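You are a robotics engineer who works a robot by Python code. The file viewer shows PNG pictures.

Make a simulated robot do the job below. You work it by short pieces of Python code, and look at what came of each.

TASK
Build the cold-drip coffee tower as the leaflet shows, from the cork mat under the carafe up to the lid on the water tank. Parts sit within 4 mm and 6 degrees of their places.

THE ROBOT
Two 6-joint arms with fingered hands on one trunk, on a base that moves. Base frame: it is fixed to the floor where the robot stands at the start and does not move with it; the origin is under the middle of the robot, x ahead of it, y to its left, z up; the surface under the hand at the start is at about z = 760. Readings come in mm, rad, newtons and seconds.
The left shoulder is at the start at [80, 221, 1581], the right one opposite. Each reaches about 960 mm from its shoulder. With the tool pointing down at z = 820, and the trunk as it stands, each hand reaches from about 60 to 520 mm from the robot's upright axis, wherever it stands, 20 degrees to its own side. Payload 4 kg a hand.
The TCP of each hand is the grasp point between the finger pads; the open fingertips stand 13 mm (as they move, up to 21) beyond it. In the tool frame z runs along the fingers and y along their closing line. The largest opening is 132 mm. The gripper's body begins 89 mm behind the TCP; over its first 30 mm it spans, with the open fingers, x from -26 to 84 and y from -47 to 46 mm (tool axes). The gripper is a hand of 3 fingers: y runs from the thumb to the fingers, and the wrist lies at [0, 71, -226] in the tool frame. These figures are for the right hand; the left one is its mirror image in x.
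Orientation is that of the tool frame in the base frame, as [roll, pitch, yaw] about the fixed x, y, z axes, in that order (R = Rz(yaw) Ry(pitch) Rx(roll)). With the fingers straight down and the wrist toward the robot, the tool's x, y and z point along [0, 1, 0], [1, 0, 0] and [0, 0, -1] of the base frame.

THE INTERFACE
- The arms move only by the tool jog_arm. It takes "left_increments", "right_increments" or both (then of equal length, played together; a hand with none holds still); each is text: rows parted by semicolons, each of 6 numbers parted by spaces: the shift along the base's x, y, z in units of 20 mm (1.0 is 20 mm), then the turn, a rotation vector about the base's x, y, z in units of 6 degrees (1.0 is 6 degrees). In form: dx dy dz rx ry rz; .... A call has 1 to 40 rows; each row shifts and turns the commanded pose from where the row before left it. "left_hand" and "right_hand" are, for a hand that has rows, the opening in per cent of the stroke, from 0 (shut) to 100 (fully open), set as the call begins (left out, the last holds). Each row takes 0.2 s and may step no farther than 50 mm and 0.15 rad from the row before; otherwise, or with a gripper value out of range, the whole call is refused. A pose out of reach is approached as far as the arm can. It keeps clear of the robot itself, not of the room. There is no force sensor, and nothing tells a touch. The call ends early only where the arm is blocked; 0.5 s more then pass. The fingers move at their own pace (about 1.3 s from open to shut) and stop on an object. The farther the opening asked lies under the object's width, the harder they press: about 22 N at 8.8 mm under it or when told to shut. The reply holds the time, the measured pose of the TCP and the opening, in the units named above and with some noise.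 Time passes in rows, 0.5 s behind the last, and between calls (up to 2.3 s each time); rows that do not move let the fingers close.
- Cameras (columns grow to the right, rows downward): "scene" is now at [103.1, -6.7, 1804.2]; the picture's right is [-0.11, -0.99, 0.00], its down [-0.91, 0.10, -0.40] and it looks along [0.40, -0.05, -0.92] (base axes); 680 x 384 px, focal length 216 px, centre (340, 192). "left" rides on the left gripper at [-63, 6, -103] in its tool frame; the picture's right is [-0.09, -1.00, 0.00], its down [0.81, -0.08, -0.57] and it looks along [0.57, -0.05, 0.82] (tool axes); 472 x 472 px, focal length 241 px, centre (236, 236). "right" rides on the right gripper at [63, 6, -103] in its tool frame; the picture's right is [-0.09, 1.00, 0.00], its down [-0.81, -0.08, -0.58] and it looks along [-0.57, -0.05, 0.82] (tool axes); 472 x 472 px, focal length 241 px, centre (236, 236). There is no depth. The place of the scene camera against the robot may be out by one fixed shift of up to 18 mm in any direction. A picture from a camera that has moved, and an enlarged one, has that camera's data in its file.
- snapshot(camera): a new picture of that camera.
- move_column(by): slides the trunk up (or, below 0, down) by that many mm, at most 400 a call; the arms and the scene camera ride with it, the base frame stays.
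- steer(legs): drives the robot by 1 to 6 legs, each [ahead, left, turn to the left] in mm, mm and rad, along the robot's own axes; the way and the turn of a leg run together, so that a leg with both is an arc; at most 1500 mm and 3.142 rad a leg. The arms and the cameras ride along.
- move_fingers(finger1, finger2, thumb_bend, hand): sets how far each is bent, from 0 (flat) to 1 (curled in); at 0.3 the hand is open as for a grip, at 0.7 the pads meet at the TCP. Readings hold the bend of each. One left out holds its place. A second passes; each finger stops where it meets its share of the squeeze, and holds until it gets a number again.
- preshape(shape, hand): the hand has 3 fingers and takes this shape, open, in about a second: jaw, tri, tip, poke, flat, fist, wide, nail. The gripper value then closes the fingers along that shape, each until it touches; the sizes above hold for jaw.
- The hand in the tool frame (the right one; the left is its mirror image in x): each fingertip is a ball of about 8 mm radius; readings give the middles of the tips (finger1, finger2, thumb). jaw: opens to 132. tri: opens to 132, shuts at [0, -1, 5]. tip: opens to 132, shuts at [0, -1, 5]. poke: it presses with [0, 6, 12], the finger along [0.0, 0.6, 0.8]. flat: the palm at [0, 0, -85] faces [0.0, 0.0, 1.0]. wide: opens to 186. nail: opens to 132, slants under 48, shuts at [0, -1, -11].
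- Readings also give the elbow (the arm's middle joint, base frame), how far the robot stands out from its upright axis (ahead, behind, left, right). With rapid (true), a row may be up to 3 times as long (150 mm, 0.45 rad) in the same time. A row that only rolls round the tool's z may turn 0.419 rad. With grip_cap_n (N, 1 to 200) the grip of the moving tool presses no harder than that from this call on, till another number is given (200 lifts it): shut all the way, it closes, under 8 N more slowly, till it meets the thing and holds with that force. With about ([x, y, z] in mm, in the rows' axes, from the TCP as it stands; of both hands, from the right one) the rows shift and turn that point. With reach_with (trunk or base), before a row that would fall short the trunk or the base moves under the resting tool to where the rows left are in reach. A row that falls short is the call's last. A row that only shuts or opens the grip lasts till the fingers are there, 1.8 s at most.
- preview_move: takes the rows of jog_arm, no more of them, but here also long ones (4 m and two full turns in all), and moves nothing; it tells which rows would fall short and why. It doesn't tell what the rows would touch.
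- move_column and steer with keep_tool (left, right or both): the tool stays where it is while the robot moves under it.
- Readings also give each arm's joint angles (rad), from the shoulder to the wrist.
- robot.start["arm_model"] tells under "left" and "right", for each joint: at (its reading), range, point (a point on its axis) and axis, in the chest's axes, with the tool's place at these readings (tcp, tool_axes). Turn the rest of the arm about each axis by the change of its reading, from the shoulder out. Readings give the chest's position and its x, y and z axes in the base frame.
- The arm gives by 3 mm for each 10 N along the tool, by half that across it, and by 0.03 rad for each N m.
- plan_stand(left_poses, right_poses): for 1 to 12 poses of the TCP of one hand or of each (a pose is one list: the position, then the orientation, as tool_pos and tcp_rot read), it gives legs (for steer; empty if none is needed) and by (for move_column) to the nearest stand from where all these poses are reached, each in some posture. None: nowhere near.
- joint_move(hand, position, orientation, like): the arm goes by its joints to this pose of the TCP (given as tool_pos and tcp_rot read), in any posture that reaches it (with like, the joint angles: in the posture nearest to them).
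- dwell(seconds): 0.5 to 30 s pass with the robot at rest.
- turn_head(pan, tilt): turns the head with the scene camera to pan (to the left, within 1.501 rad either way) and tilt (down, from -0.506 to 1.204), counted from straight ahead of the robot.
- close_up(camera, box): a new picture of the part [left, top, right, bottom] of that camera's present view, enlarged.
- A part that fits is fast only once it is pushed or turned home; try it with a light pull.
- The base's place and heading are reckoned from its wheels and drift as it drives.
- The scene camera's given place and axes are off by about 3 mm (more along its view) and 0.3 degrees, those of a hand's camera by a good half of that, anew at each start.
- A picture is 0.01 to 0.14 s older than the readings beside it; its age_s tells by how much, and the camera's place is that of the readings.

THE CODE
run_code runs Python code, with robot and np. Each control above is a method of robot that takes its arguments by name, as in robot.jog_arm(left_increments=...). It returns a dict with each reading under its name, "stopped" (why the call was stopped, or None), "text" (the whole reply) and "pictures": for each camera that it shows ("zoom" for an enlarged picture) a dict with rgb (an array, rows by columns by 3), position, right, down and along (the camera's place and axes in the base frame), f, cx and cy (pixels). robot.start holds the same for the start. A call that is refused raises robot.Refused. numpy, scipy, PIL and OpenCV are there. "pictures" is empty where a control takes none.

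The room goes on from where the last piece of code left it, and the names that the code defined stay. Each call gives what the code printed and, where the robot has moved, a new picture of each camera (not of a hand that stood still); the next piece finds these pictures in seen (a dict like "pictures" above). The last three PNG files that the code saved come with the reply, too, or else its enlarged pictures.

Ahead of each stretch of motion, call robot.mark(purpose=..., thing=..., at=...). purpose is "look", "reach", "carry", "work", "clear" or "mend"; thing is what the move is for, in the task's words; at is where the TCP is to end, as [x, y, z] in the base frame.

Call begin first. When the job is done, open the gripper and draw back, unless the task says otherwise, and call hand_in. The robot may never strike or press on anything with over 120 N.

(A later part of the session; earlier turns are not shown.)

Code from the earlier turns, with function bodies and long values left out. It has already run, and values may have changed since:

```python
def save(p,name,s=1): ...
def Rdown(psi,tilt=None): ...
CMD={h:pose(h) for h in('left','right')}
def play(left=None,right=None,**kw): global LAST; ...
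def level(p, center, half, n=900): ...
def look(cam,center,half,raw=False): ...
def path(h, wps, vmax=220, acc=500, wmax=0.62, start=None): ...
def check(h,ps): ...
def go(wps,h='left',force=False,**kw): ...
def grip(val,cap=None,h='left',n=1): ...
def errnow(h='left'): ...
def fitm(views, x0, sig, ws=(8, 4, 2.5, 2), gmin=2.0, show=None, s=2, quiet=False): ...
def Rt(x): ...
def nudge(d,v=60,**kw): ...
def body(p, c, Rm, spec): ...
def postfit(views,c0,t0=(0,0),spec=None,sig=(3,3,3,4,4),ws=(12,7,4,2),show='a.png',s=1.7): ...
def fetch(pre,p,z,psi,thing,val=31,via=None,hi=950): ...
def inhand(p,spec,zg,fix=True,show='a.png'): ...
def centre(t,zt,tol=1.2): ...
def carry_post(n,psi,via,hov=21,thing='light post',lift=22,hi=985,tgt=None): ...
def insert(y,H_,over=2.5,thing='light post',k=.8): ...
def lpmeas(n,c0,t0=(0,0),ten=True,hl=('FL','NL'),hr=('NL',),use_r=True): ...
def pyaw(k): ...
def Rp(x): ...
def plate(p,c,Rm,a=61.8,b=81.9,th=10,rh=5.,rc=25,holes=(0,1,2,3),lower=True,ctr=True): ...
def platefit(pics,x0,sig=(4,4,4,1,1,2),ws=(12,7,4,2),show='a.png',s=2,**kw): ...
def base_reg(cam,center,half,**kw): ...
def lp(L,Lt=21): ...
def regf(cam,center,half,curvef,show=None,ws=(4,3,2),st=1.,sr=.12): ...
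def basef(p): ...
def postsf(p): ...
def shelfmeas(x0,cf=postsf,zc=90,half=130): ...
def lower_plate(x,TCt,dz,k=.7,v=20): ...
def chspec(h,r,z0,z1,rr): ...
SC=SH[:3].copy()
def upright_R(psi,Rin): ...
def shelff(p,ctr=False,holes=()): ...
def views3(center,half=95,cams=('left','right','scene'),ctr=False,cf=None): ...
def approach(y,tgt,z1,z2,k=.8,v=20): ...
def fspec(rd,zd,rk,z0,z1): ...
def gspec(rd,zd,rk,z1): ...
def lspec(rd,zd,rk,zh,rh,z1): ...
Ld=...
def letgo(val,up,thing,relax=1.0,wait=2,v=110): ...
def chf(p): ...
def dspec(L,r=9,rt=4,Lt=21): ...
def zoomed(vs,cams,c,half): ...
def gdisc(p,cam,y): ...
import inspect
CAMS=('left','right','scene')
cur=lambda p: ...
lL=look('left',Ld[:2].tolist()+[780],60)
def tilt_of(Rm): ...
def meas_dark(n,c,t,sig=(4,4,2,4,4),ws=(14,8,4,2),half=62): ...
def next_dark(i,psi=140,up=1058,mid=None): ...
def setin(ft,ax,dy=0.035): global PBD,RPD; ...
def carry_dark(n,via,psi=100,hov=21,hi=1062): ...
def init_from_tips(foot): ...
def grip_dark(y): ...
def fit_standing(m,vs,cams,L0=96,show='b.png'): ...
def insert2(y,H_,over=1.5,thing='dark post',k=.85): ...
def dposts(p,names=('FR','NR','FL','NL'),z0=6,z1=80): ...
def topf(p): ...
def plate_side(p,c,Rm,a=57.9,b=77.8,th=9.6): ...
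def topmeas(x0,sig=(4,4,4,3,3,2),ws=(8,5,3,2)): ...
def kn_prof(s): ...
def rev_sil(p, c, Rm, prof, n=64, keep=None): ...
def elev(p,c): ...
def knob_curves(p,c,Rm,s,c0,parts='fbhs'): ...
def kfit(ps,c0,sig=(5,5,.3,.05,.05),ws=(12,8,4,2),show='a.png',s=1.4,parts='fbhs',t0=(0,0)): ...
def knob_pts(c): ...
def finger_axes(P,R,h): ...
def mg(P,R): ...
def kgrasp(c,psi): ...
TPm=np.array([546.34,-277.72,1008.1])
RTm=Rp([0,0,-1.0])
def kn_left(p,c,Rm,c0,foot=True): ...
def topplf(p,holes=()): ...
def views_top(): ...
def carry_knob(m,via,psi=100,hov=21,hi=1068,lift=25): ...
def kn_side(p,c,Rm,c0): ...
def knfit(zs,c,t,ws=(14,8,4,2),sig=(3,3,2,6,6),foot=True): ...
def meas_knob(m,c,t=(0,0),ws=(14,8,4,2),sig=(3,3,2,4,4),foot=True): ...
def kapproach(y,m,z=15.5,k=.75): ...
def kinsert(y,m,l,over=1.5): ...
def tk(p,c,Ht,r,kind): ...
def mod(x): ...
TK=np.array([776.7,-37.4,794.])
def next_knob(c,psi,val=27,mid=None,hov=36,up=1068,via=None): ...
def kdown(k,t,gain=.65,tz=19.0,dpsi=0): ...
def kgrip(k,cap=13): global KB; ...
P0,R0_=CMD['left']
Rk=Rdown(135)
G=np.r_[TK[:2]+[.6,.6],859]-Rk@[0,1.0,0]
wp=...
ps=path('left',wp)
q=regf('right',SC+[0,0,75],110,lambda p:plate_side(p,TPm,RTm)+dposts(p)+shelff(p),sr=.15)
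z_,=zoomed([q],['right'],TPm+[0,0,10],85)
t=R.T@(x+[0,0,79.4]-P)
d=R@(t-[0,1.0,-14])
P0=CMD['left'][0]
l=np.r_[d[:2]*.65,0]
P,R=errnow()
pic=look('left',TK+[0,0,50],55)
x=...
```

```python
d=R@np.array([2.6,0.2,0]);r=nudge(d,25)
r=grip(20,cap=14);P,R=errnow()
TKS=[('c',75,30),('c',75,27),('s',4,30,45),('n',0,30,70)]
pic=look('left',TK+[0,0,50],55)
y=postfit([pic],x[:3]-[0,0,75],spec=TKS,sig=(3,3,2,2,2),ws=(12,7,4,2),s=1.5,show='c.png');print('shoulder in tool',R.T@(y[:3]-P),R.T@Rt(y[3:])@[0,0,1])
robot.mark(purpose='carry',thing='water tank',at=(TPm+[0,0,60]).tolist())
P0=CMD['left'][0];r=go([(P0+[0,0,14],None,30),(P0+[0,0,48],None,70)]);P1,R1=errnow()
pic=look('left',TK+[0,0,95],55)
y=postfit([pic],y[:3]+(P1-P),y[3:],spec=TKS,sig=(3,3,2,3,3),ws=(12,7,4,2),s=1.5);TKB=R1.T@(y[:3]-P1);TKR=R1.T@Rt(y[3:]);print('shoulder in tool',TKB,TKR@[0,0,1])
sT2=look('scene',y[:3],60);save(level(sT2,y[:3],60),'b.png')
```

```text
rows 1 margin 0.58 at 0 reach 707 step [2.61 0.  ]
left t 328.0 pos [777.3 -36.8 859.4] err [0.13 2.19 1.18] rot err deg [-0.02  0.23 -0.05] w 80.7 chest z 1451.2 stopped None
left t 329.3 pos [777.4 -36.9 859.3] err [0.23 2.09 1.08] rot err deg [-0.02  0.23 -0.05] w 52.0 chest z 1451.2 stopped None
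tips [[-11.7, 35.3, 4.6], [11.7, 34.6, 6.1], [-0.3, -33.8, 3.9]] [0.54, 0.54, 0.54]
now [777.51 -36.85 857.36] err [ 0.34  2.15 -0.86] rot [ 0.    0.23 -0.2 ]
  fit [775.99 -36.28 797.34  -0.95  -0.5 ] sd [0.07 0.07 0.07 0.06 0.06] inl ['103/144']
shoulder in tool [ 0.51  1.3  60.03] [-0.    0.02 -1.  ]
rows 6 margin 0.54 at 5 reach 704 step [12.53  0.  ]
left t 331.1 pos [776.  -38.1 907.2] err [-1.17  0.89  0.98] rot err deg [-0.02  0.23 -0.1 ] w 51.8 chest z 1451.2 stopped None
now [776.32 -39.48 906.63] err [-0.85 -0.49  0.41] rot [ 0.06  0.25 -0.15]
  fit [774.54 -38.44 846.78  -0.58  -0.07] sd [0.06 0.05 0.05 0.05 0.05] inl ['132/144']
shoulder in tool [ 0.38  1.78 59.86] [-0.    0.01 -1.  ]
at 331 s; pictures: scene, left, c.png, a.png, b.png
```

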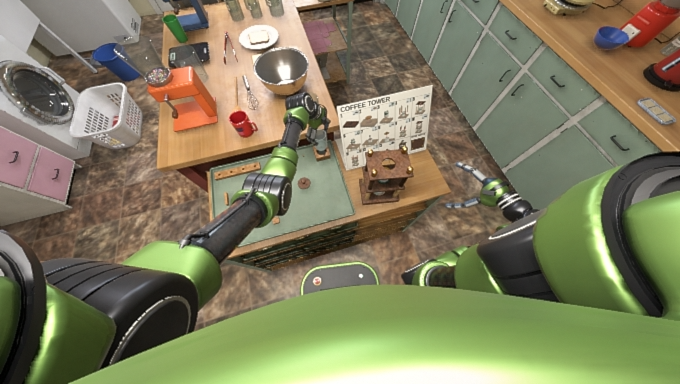

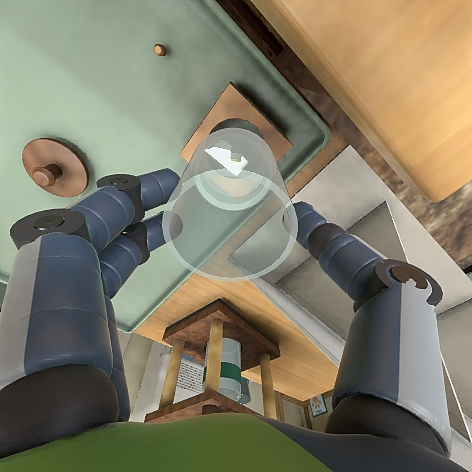

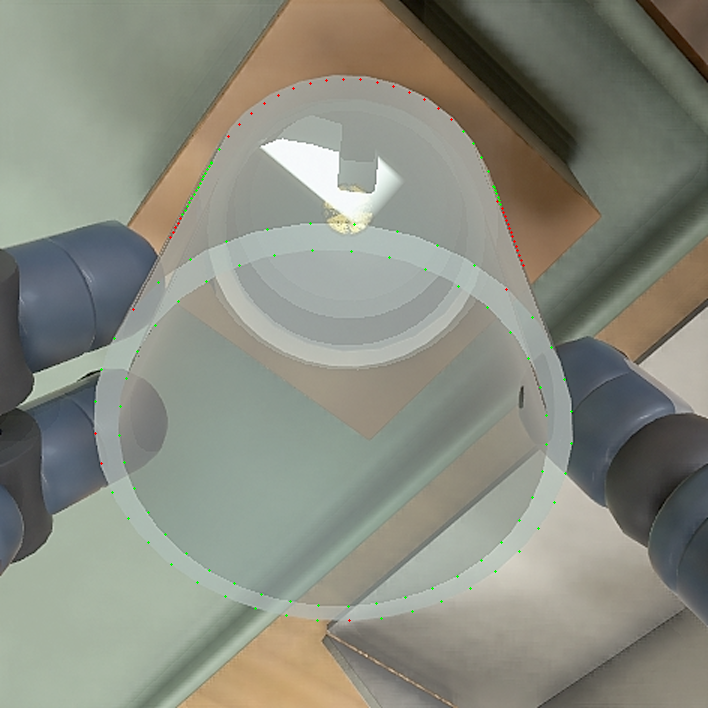

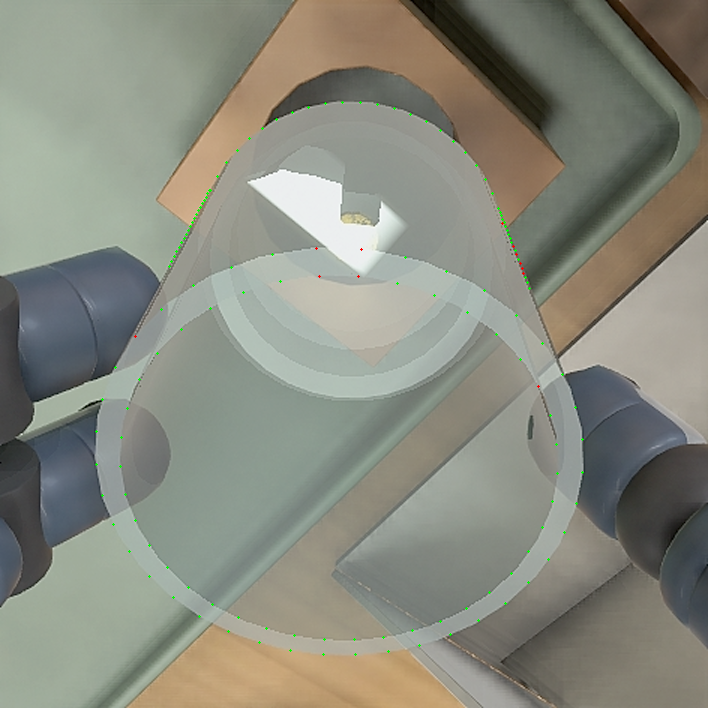

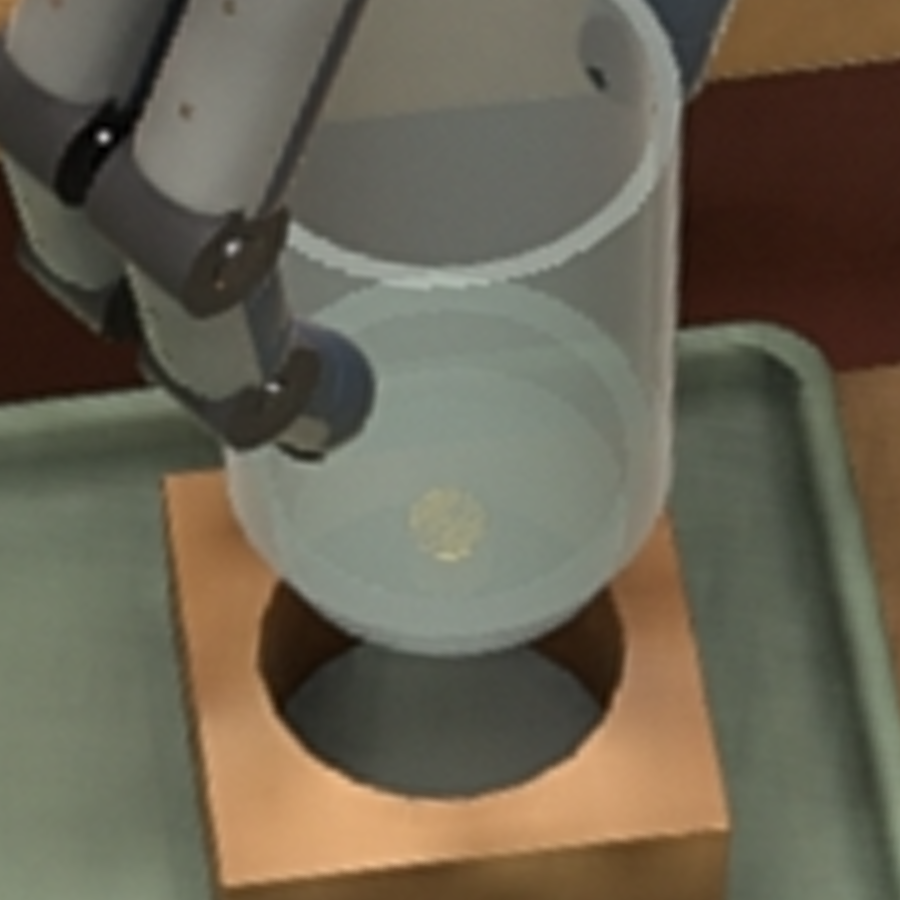

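```python
R1=upright_R(100,TKR);Tg=TPm+[0,0,34]-R1@TKB;P0=CMD['left'][0]
r=go([([725,-25,985],Rdown(130),None,50),([600,-110,1140],Rdown(108),None,70),([Tg[0],Tg[1]+8,1144],R1,None,25),(Tg,None,70)],vmax=200)
P,R=errnow();c=P+R@TKB
vs=views_top();zs=zoomed(vs,CAMS,c+[0,0,25],62)
save(level(zs[1],c+[0,0,20],62),'b.png');save(zs[0],'c.png',1.6);save(zs[2],'d.png',1.6)
```

```text
rows 17 margin 0.21 at 9 reach 675 step [38.11  0.08]
left t 335.1 pos [ 544.9 -279.1 1101.4] err [-2.02  1.04 -0.53] rot err deg [0.32 0.4  0.12] w 51.9 chest z 1452.7 stopped None
now [ 544.45 -279.88 1100.08] err [-2.47  0.26 -1.86] rot [0.18 0.31 0.11]
  fit [-0.19 -0.06  0.76  0.02  0.08  0.02] sd [0.42 0.48 0.21 0.12 0.12 0.07] inl ['102/160']
   left shift at target [-0.44 -0.01  0.84]
  fit [-0.72  0.54  0.24  0.03  0.03 -0.01] sd [0.18 0.14 0.18 0.03 0.03 0.03] inl ['308/454']
   right shift at target [-0.7   0.55  0.35]
  fit [-1.82  0.78  1.43 -0.02 -0.02 -0.02] sd [0.68 0.8  0.61 0.06 0.05 0.06] inl ['138/190']
   scene shift at target [-1.66  0.38  1.64]
at 335 s; pictures: scene, left, b.png, c.png, d.png
```

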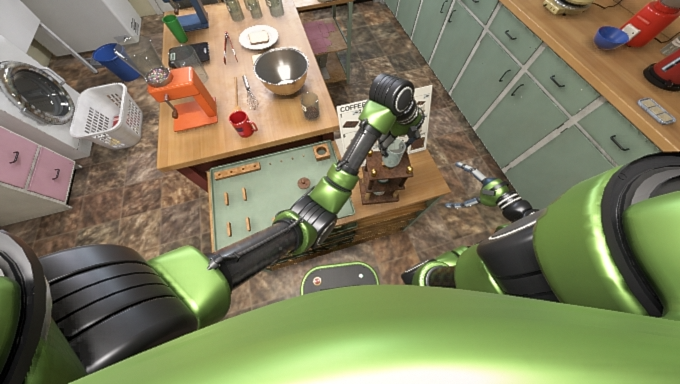

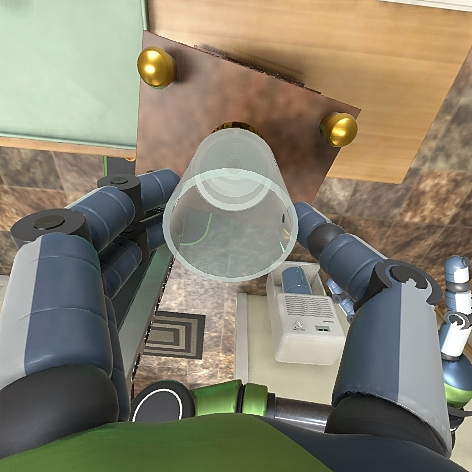

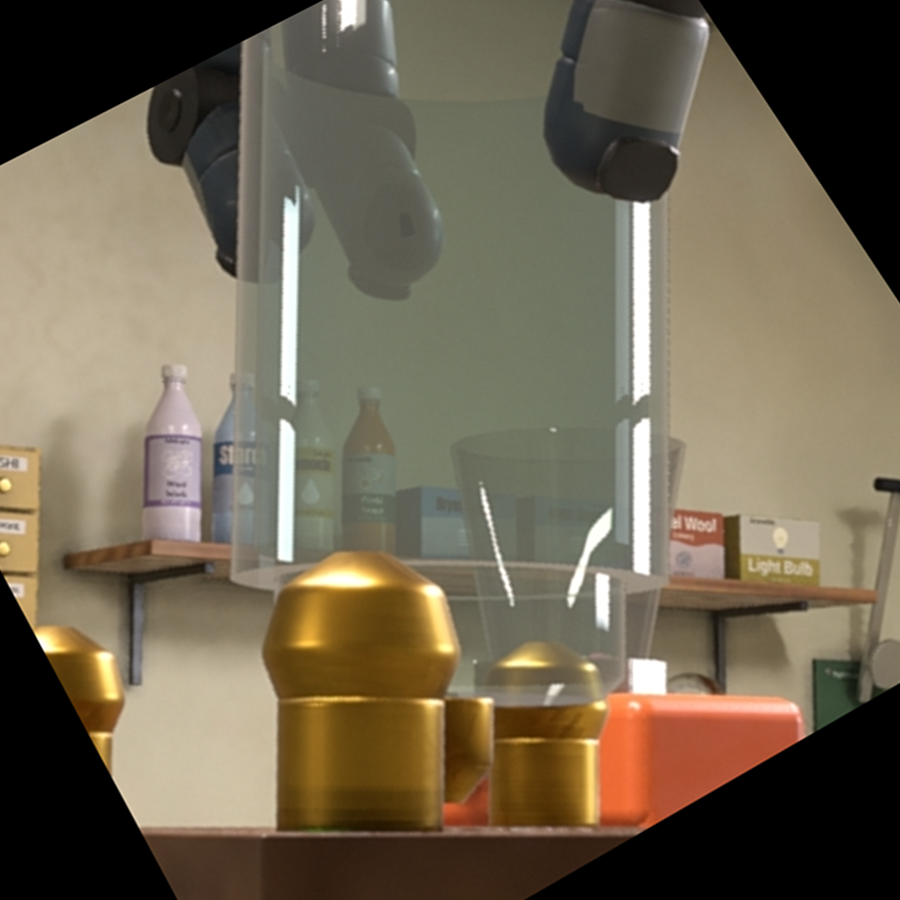

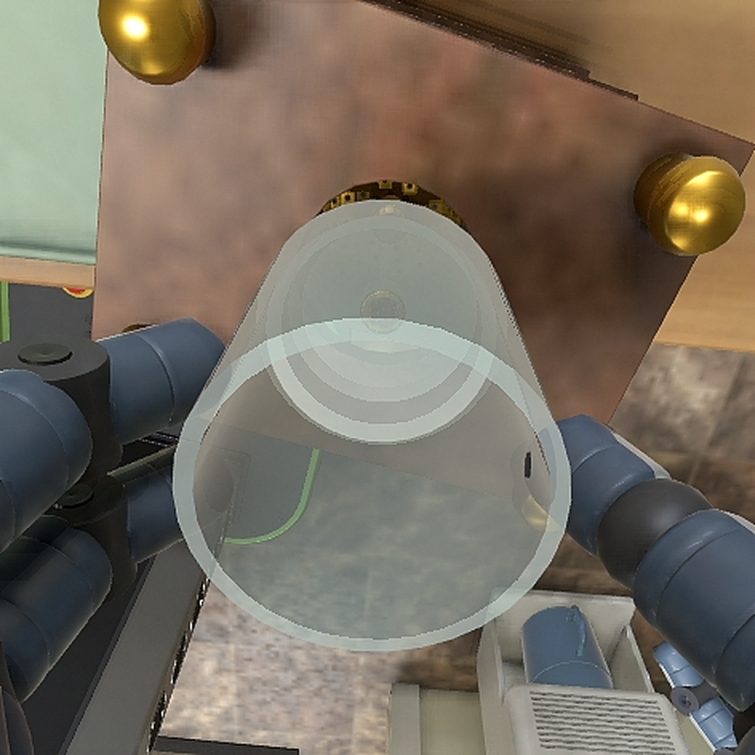

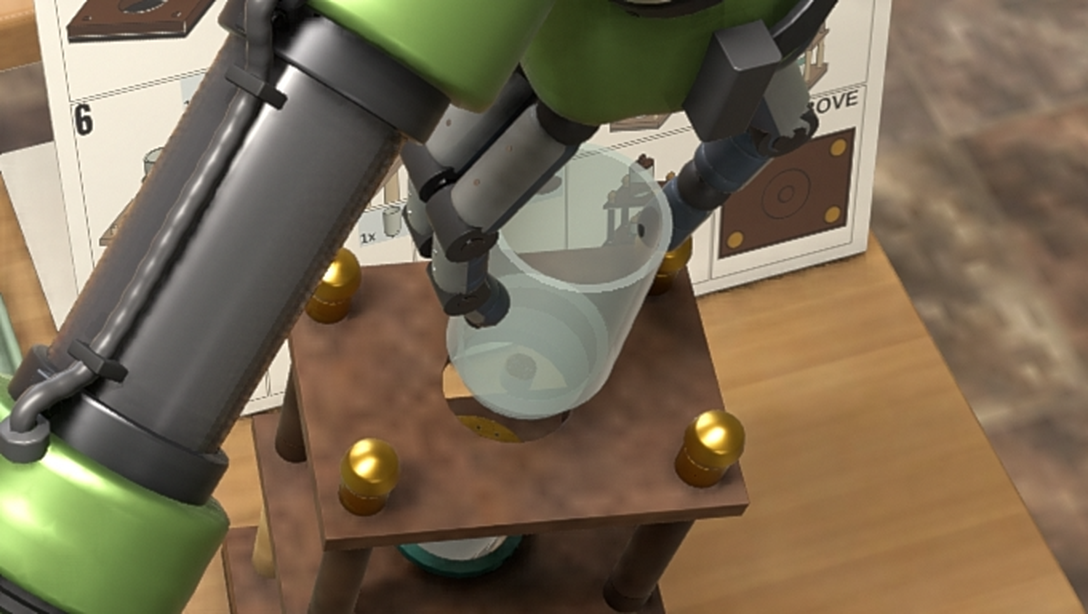

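```python
TSP=dict(left=[('c',75,30),('c',75,27),('s',4,30,45),('n',0,30,70)],right=[('s',3,30,42),('n',0,30,75)],scene=[('n',75,30,50),('s',3,30,35),('f',75,30,20)])
def meas_tank(c,t=(0,0),ws=(12,7,4,2),sig=(3,3,3,2,2)):
    vs=views_top();zs=zoomed(vs,CAMS,c+[0,0,30],62)
    y=fitm(lambda y:[(p,body(p,y[:3],Rt(y[3:5]),TSP[k])) for p,k in zip(zs,CAMS)],np.r_[c,t],sig,ws=ws,show='a.png',s=1.2)
    print('shoulder - hole',y[:3]-TPm,'tilt',y[3:]);return y,vs,zs
y,vs,zs=meas_tank(c)
```

```text
fit [-0.19 -0.05  0.76  0.02  0.08  0.02] sd [0.42 0.48 0.21 0.12 0.12 0.07] inl ['100/160']
   left shift at target [-0.44 -0.    0.84]
  fit [-0.74  0.56  0.23  0.03  0.03 -0.01] sd [0.18 0.14 0.18 0.03 0.03 0.03] inl ['304/454']
   right shift at target [-0.71  0.55  0.35]
  fit [-1.81  0.78  1.43 -0.02 -0.02 -0.02] sd [0.68 0.8  0.61 0.06 0.05 0.06] inl ['140/190']
   scene shift at target [-1.66  0.38  1.64]
  fit [ 543.13 -277.63 1041.24    0.05    0.55] sd [0.05 0.06 0.05 0.06 0.05] inl ['116/144', '24/64', '34/88']
shoulder - hole [-3.21  0.09 33.14] tilt [0.05 0.55]
at 335 s; pictures: a.png
```

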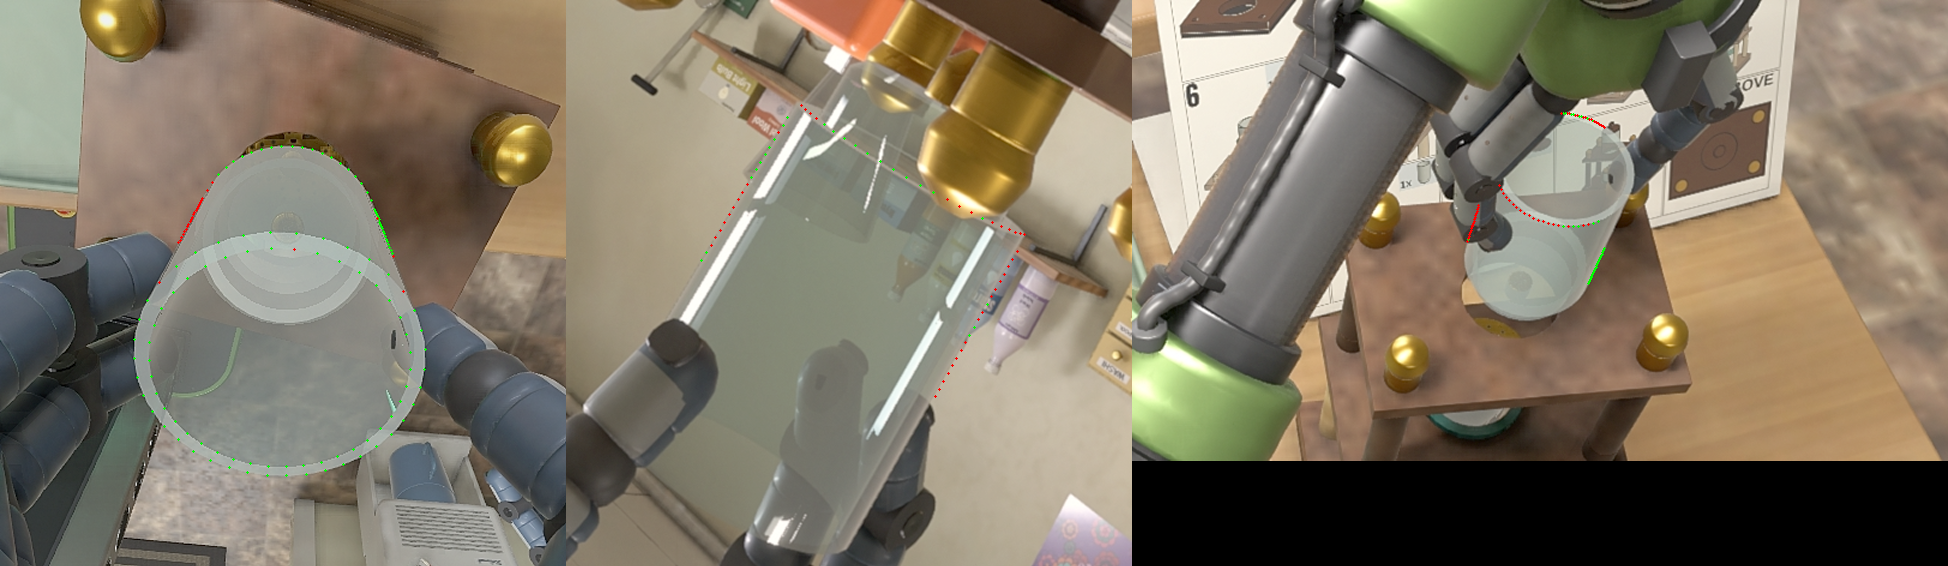

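```python
y[0]+=.3;d=TPm-y[:3];P0=CMD['left'][0];l=np.r_[d[:2]*.7,0]
go([(P0+l+[0,0,-7],None,25),(P0+l+[0,0,d[2]+20],None,25)]);errnow()
y,vs,zs=meas_tank(TPm+[0,0,20]);save(level(zs[1],TPm+[0,0,20],45),'b.png')
```

```text
rows 3 margin 0.38 at 0 reach 560 step [4.85 0.  ]
left t 336.1 pos [ 548.3 -278.4 1090. ] err [-0.66  1.8   1.21] rot err deg [0.21 0.38 0.12] w 51.9 chest z 1452.7 stopped None
now [ 548.92 -279.02 1088.66] err [-0.04  1.18 -0.13] rot [0.31 0.33 0.09]
  fit [-1.36 -0.18  0.74  0.    0.11  0.05] sd [0.39 0.48 0.22 0.12 0.12 0.07] inl ['94/160']
   left shift at target [-1.69 -0.22  0.85]
  fit [-0.7   0.5   0.28  0.03  0.02  0.  ] sd [0.17 0.14 0.18 0.03 0.03 0.03] inl ['315/454']
   right shift at target [-0.73  0.53  0.39]
  fit [-1.64  0.75  1.4  -0.02 -0.   -0.02] sd [0.68 0.81 0.61 0.06 0.05 0.06] inl ['142/190']
   scene shift at target [-1.68  0.33  1.51]
  fit [ 546.45 -276.76 1029.94    0.24    0.56] sd [0.05 0.07 0.05 0.06 0.05] inl ['120/144', '43/64', '65/88']
shoulder - hole [ 0.11  0.96 21.84] tilt [0.24 0.56]
at 336 s; pictures: scene, left, a.png, b.png
```

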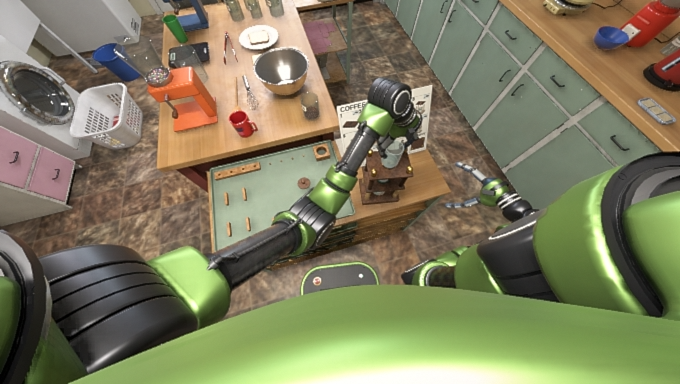

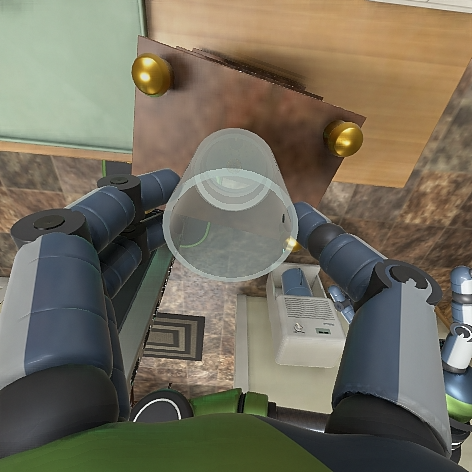

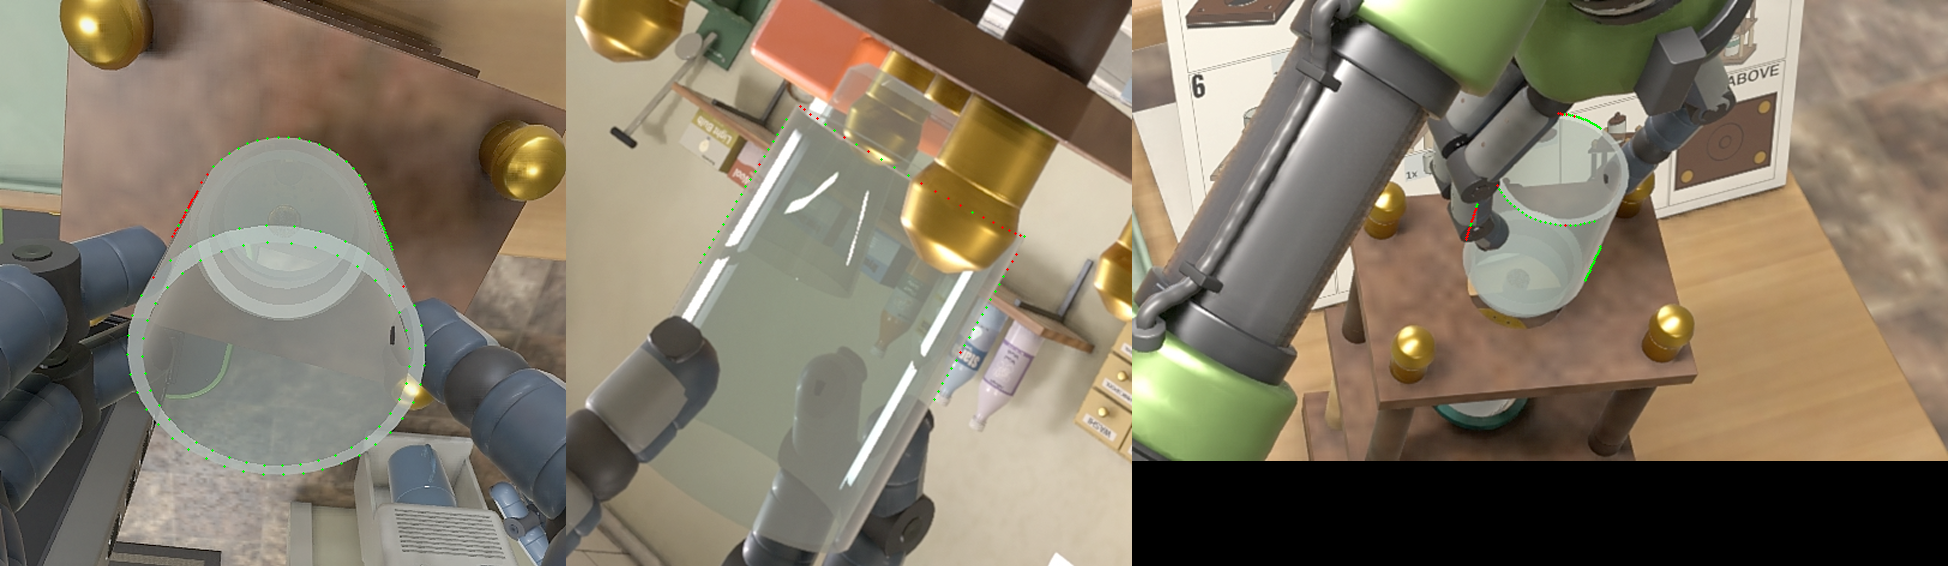

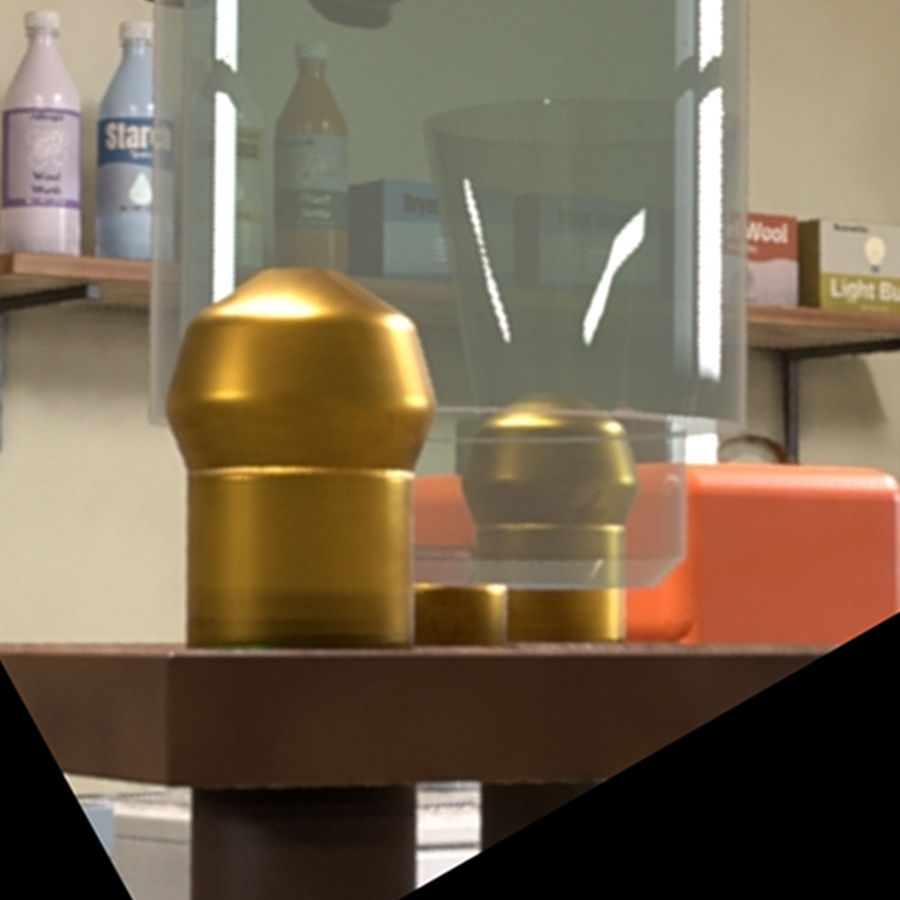

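```python
P0=CMD['left'][0];l=np.array([0,-.6,0])
robot.mark(purpose='work',thing='water tank',at=(P0+l+[0,0,-22.6]).tolist())
go([(P0+l+[0,0,-4],None,18),(P0+l+[0,0,-12],None,20),(P0+l+[0,0,-23.6],None,25)]);errnow()
y,vs,zs=meas_tank(TPm);save(level(zs[1],TPm+[0,0,10],45),'b.png')
```

```text
rows 6 margin 0.39 at 0 reach 567 step [4.72 0.  ]
left t 337.6 pos [ 547.4 -280.5 1067.8] err [-1.56  0.3   2.61] rot err deg [0.21 0.38 0.12] w 51.9 chest z 1452.7 stopped None
now [ 548.61 -279.78 1067.07] err [-0.35  1.02  1.87] rot [0.2  0.22 0.06]
  fit [-1.66 -0.82  0.26 -0.07  0.06  0.08] sd [0.34 0.45 0.2  0.13 0.12 0.07] inl ['85/160']
   left shift at target [-1.8  -1.11  0.34]
  fit [-0.83  0.57  0.09  0.04 -0.02 -0.01] sd [0.18 0.14 0.19 0.03 0.03 0.03] inl ['318/454']
   right shift at target [-0.77  0.57  0.37]
  fit [-1.75  0.87  1.15 -0.03 -0.01 -0.02] sd [0.69 0.81 0.62 0.06 0.05 0.06] inl ['135/190']
   scene shift at target [-1.66  0.38  1.35]
  fit [ 546.49 -278.72 1007.77   -0.13   -0.09] sd [0.06 0.07 0.04 0.07 0.05] inl ['119/144', '49/64', '28/88']
shoulder - hole [ 0.15 -1.   -0.33] tilt [-0.13 -0.09]
at 338 s; pictures: scene, left, a.png, b.png
```

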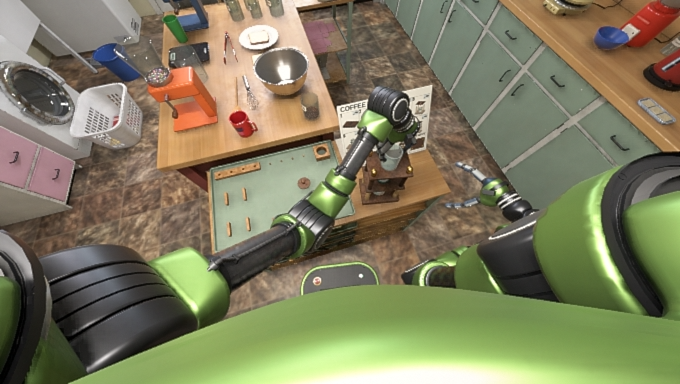

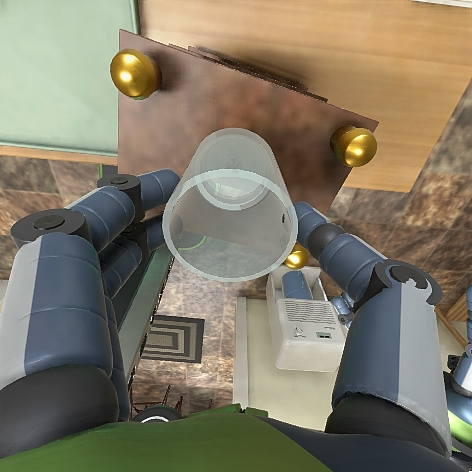

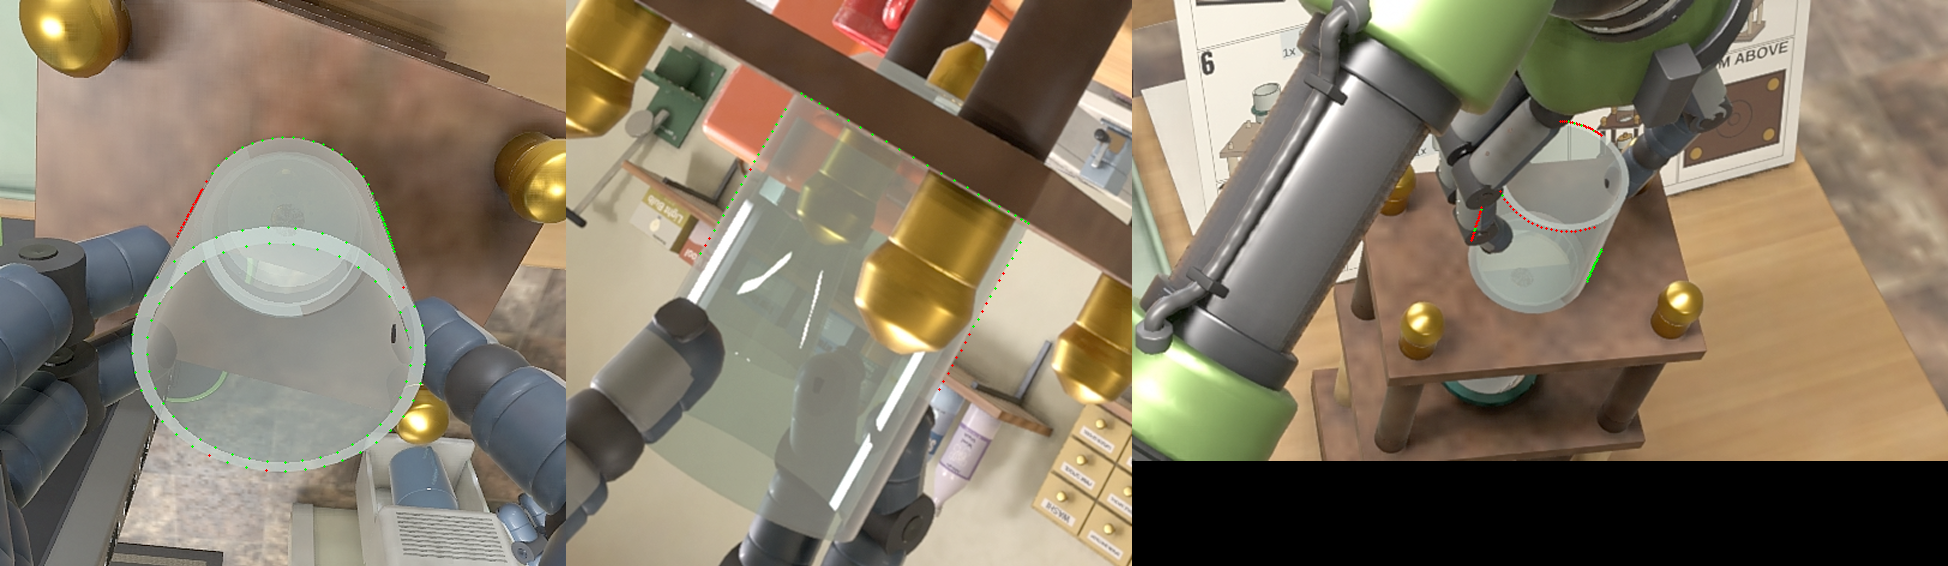

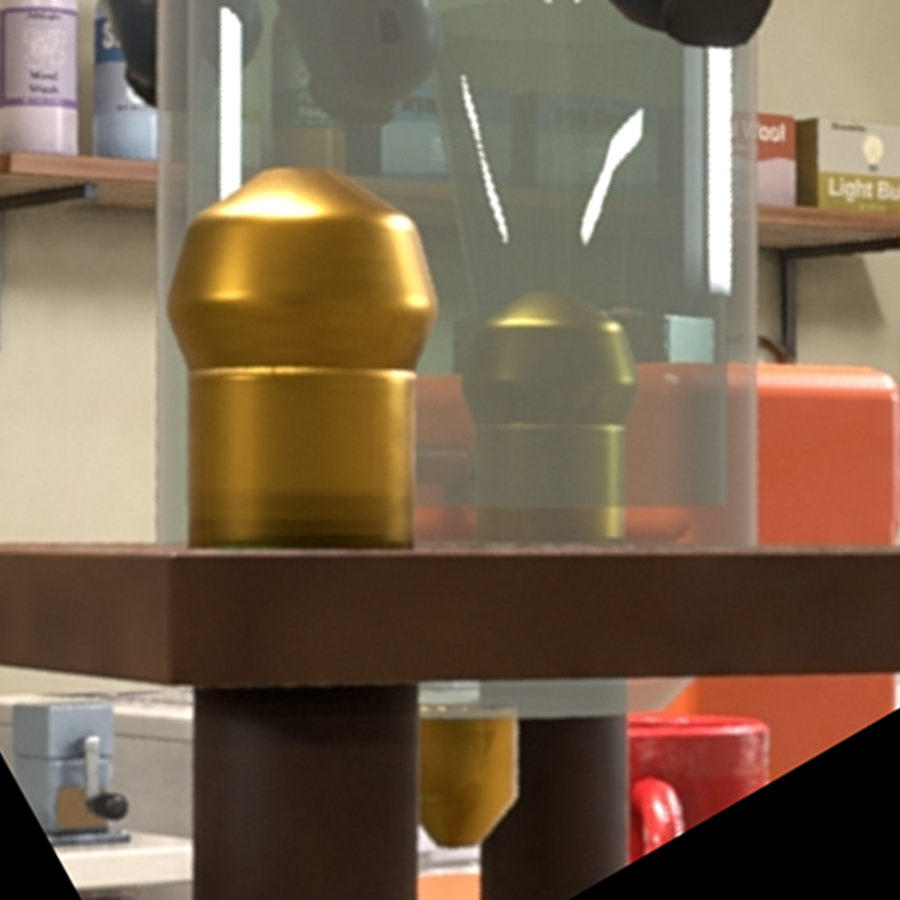

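```python
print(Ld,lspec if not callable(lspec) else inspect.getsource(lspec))
r=letgo(60,50,'water tank',relax=1.0,wait=2)
LZ=25.0;Ld0=np.array([Ld[0],Ld[1],767.8]);G=Ld0+[0,0,LZ]-Rdown(105)@[0.3,3.0,0];P0=CMD['left'][0]
robot.mark(purpose='reach',thing='lid',at=G.tolist())
r=go([(P0+[18,130,4],None,None,50),([G[0]-3,G[1]-15,905],Rdown(105),None,50),(G+[0,0,30],None,110)],left_hand=26)
P,R=errnow();pic=look('left',Ld0+[0,0,15],42);save(pic,'a.png',2)
save(level(lL,Ld0+[0,0,15],40),'b.png')
```

```text
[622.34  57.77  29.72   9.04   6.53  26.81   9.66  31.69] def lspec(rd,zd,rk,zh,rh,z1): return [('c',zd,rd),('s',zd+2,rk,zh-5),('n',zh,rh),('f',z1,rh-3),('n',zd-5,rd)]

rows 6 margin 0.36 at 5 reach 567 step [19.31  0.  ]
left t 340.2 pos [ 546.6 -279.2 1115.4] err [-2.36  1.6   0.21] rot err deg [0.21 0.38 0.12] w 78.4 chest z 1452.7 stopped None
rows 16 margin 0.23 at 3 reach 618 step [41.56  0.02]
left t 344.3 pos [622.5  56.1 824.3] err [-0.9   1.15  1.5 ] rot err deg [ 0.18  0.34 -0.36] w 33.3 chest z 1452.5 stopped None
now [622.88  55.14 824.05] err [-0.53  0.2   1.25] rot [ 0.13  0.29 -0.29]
at 344 s; pictures: scene, left, a.png, b.png
```

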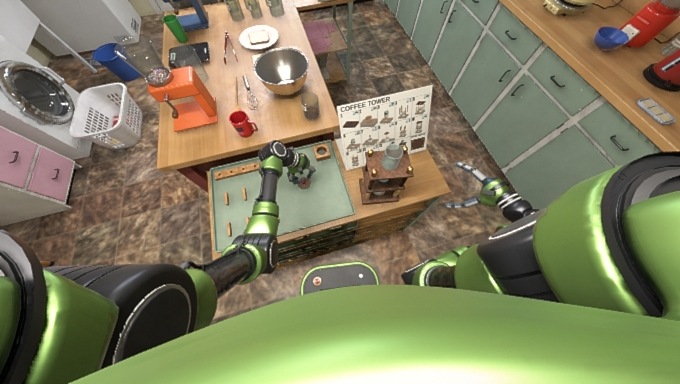

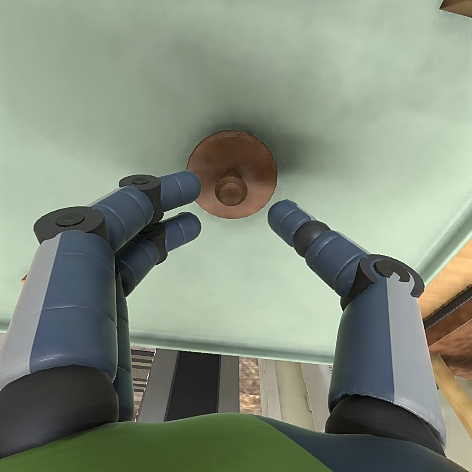

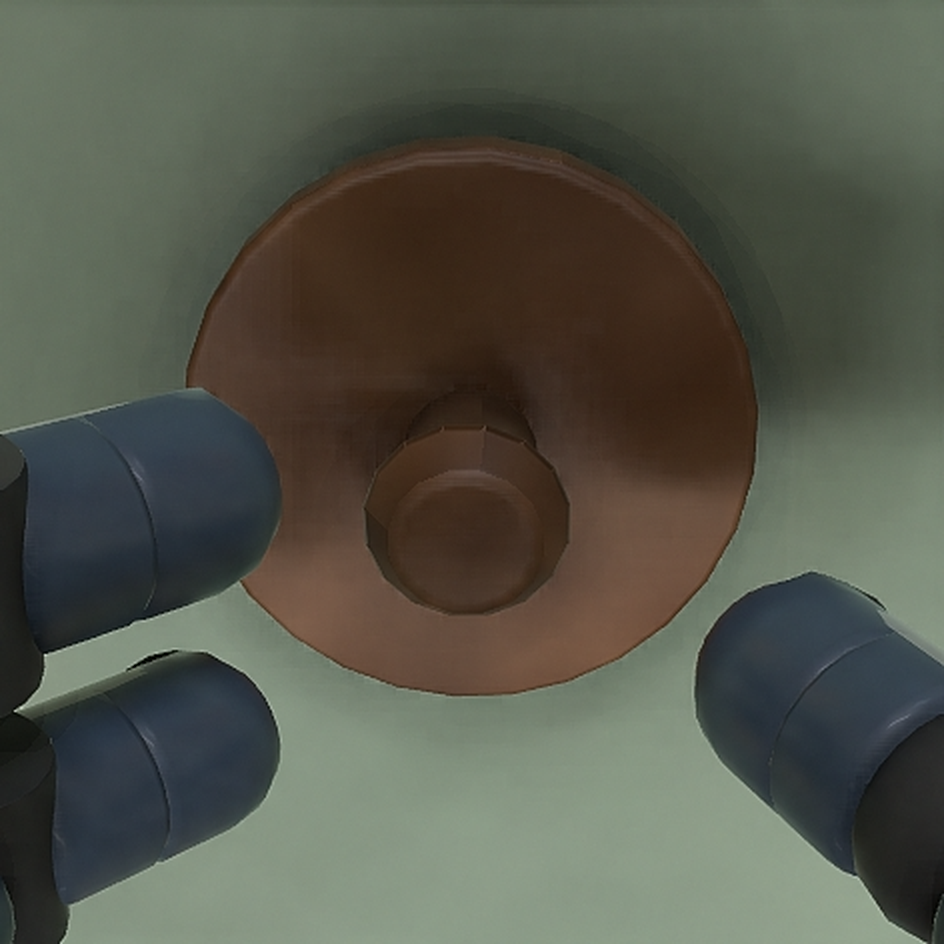

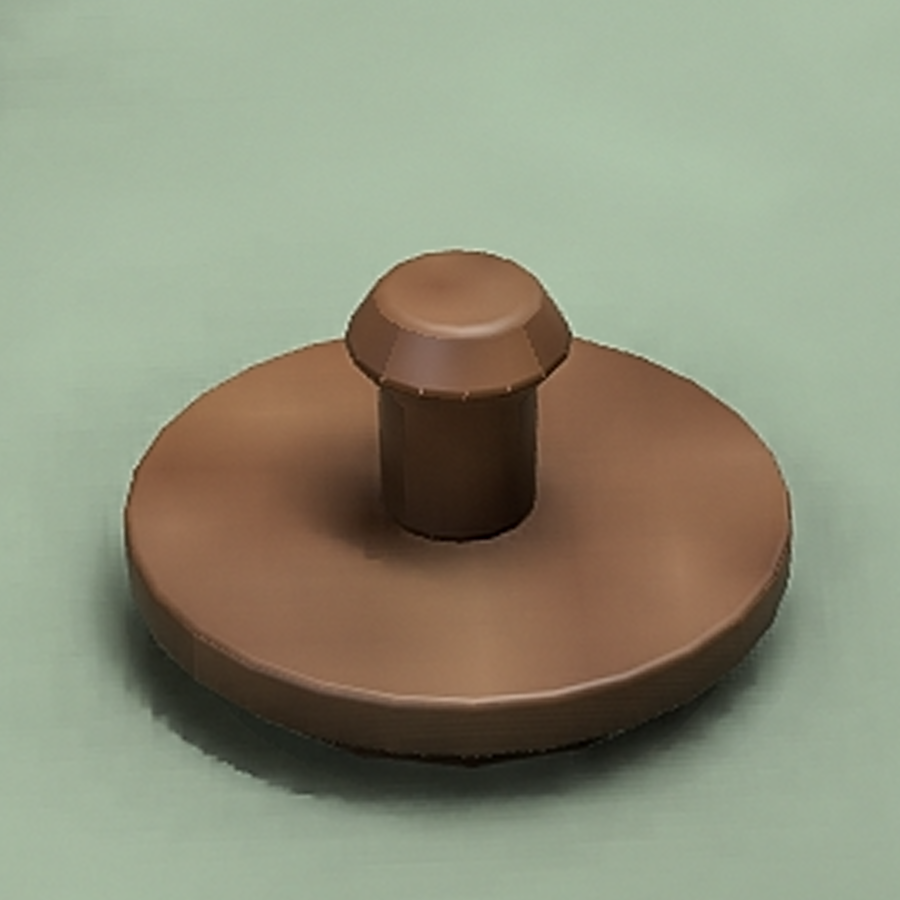

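```python
def lid_left(p,c,Rm,th=5.,rd=29.7,zh=22.7,rh=9.8): # c: centre of the disc's underside
    return body(p,c,Rm,[('n',0.3,rd,80),('f',th,rd,45),('f',zh,rh,100)])
x=fitm(lambda x:[(pic,lid_left(pic,x[:3],np.eye(3),x[3],x[4],x[5],x[6])),(lL,body(lL,x[:3]+np.r_[x[7:9],0],np.eye(3),[('n',0.3,x[4],75),('f',x[3],x[4],85),('n',x[3],x[4],60),('n',x[5],x[6],90),('s',x[3]+1,6.8,x[3]+11)]))],np.r_[Ld0+[0,0,4],5,29.7,22.7,9.8,0,0],(3,3,1.5,1,.7,2,.5,2,2),ws=(10,6,4,2),show='a.png',s=2)
print('underside in tool',R.T@(x[:3]-P))
vs=[regf('right',SC+[0,0,75],110,lambda p:plate_side(p,TPm,RTm)+dposts(p)+shelff(p),sr=.15),regf('scene',SC+[0,0,70],120,lambda p:topplf(p)[:4]+shelff(p)[2:3],sr=.15)]
zs=zoomed(vs,['right','scene'],TPm+[0,0,40],55)
yt=fitm(lambda y:[(zs[0],body(zs[0],np.r_[y[:2],TPm[2]],np.eye(3),[('s',30,y[3],y[2]-2),('n',y[2],y[3],75)])),(zs[1],body(zs[1],np.r_[y[:2],TPm[2]],np.eye(3),[('c',y[2],y[3]),('s',3,y[3],y[2]-3),('n',0,y[3])]))],np.r_[546.4,-278.3,74.5,29.9],(2,2,2,.3),ws=(6,4,2),show='b.png',s=1.7)
```

```text
fit [622.92  58.2  773.88   5.47  29.42  22.94   9.58   0.72   2.36] sd [0.26 0.09 0.67 0.1  0.13 0.13 0.06 0.34 0.67] inl ['66/72', '115/136']
underside in tool [-1.03  2.77 50.18]
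  fit [-0.56  0.43  0.32  0.03  0.02  0.04] sd [0.17 0.14 0.19 0.03 0.03 0.03] inl ['314/454']
   right shift at target [-0.77  0.55  0.46]
  fit [-1.45  0.42  1.29 -0.01  0.01  0.01] sd [0.67 0.8  0.59 0.06 0.05 0.06] inl ['133/150']
   scene shift at target [-1.53  0.36  1.27]
  fit [ 546.63 -278.69   75.47   29.91] sd [0.04 0.06 0.04 0.03] inl ['61/64', '98/104']
at 344 s; pictures: a.png, b.png
```

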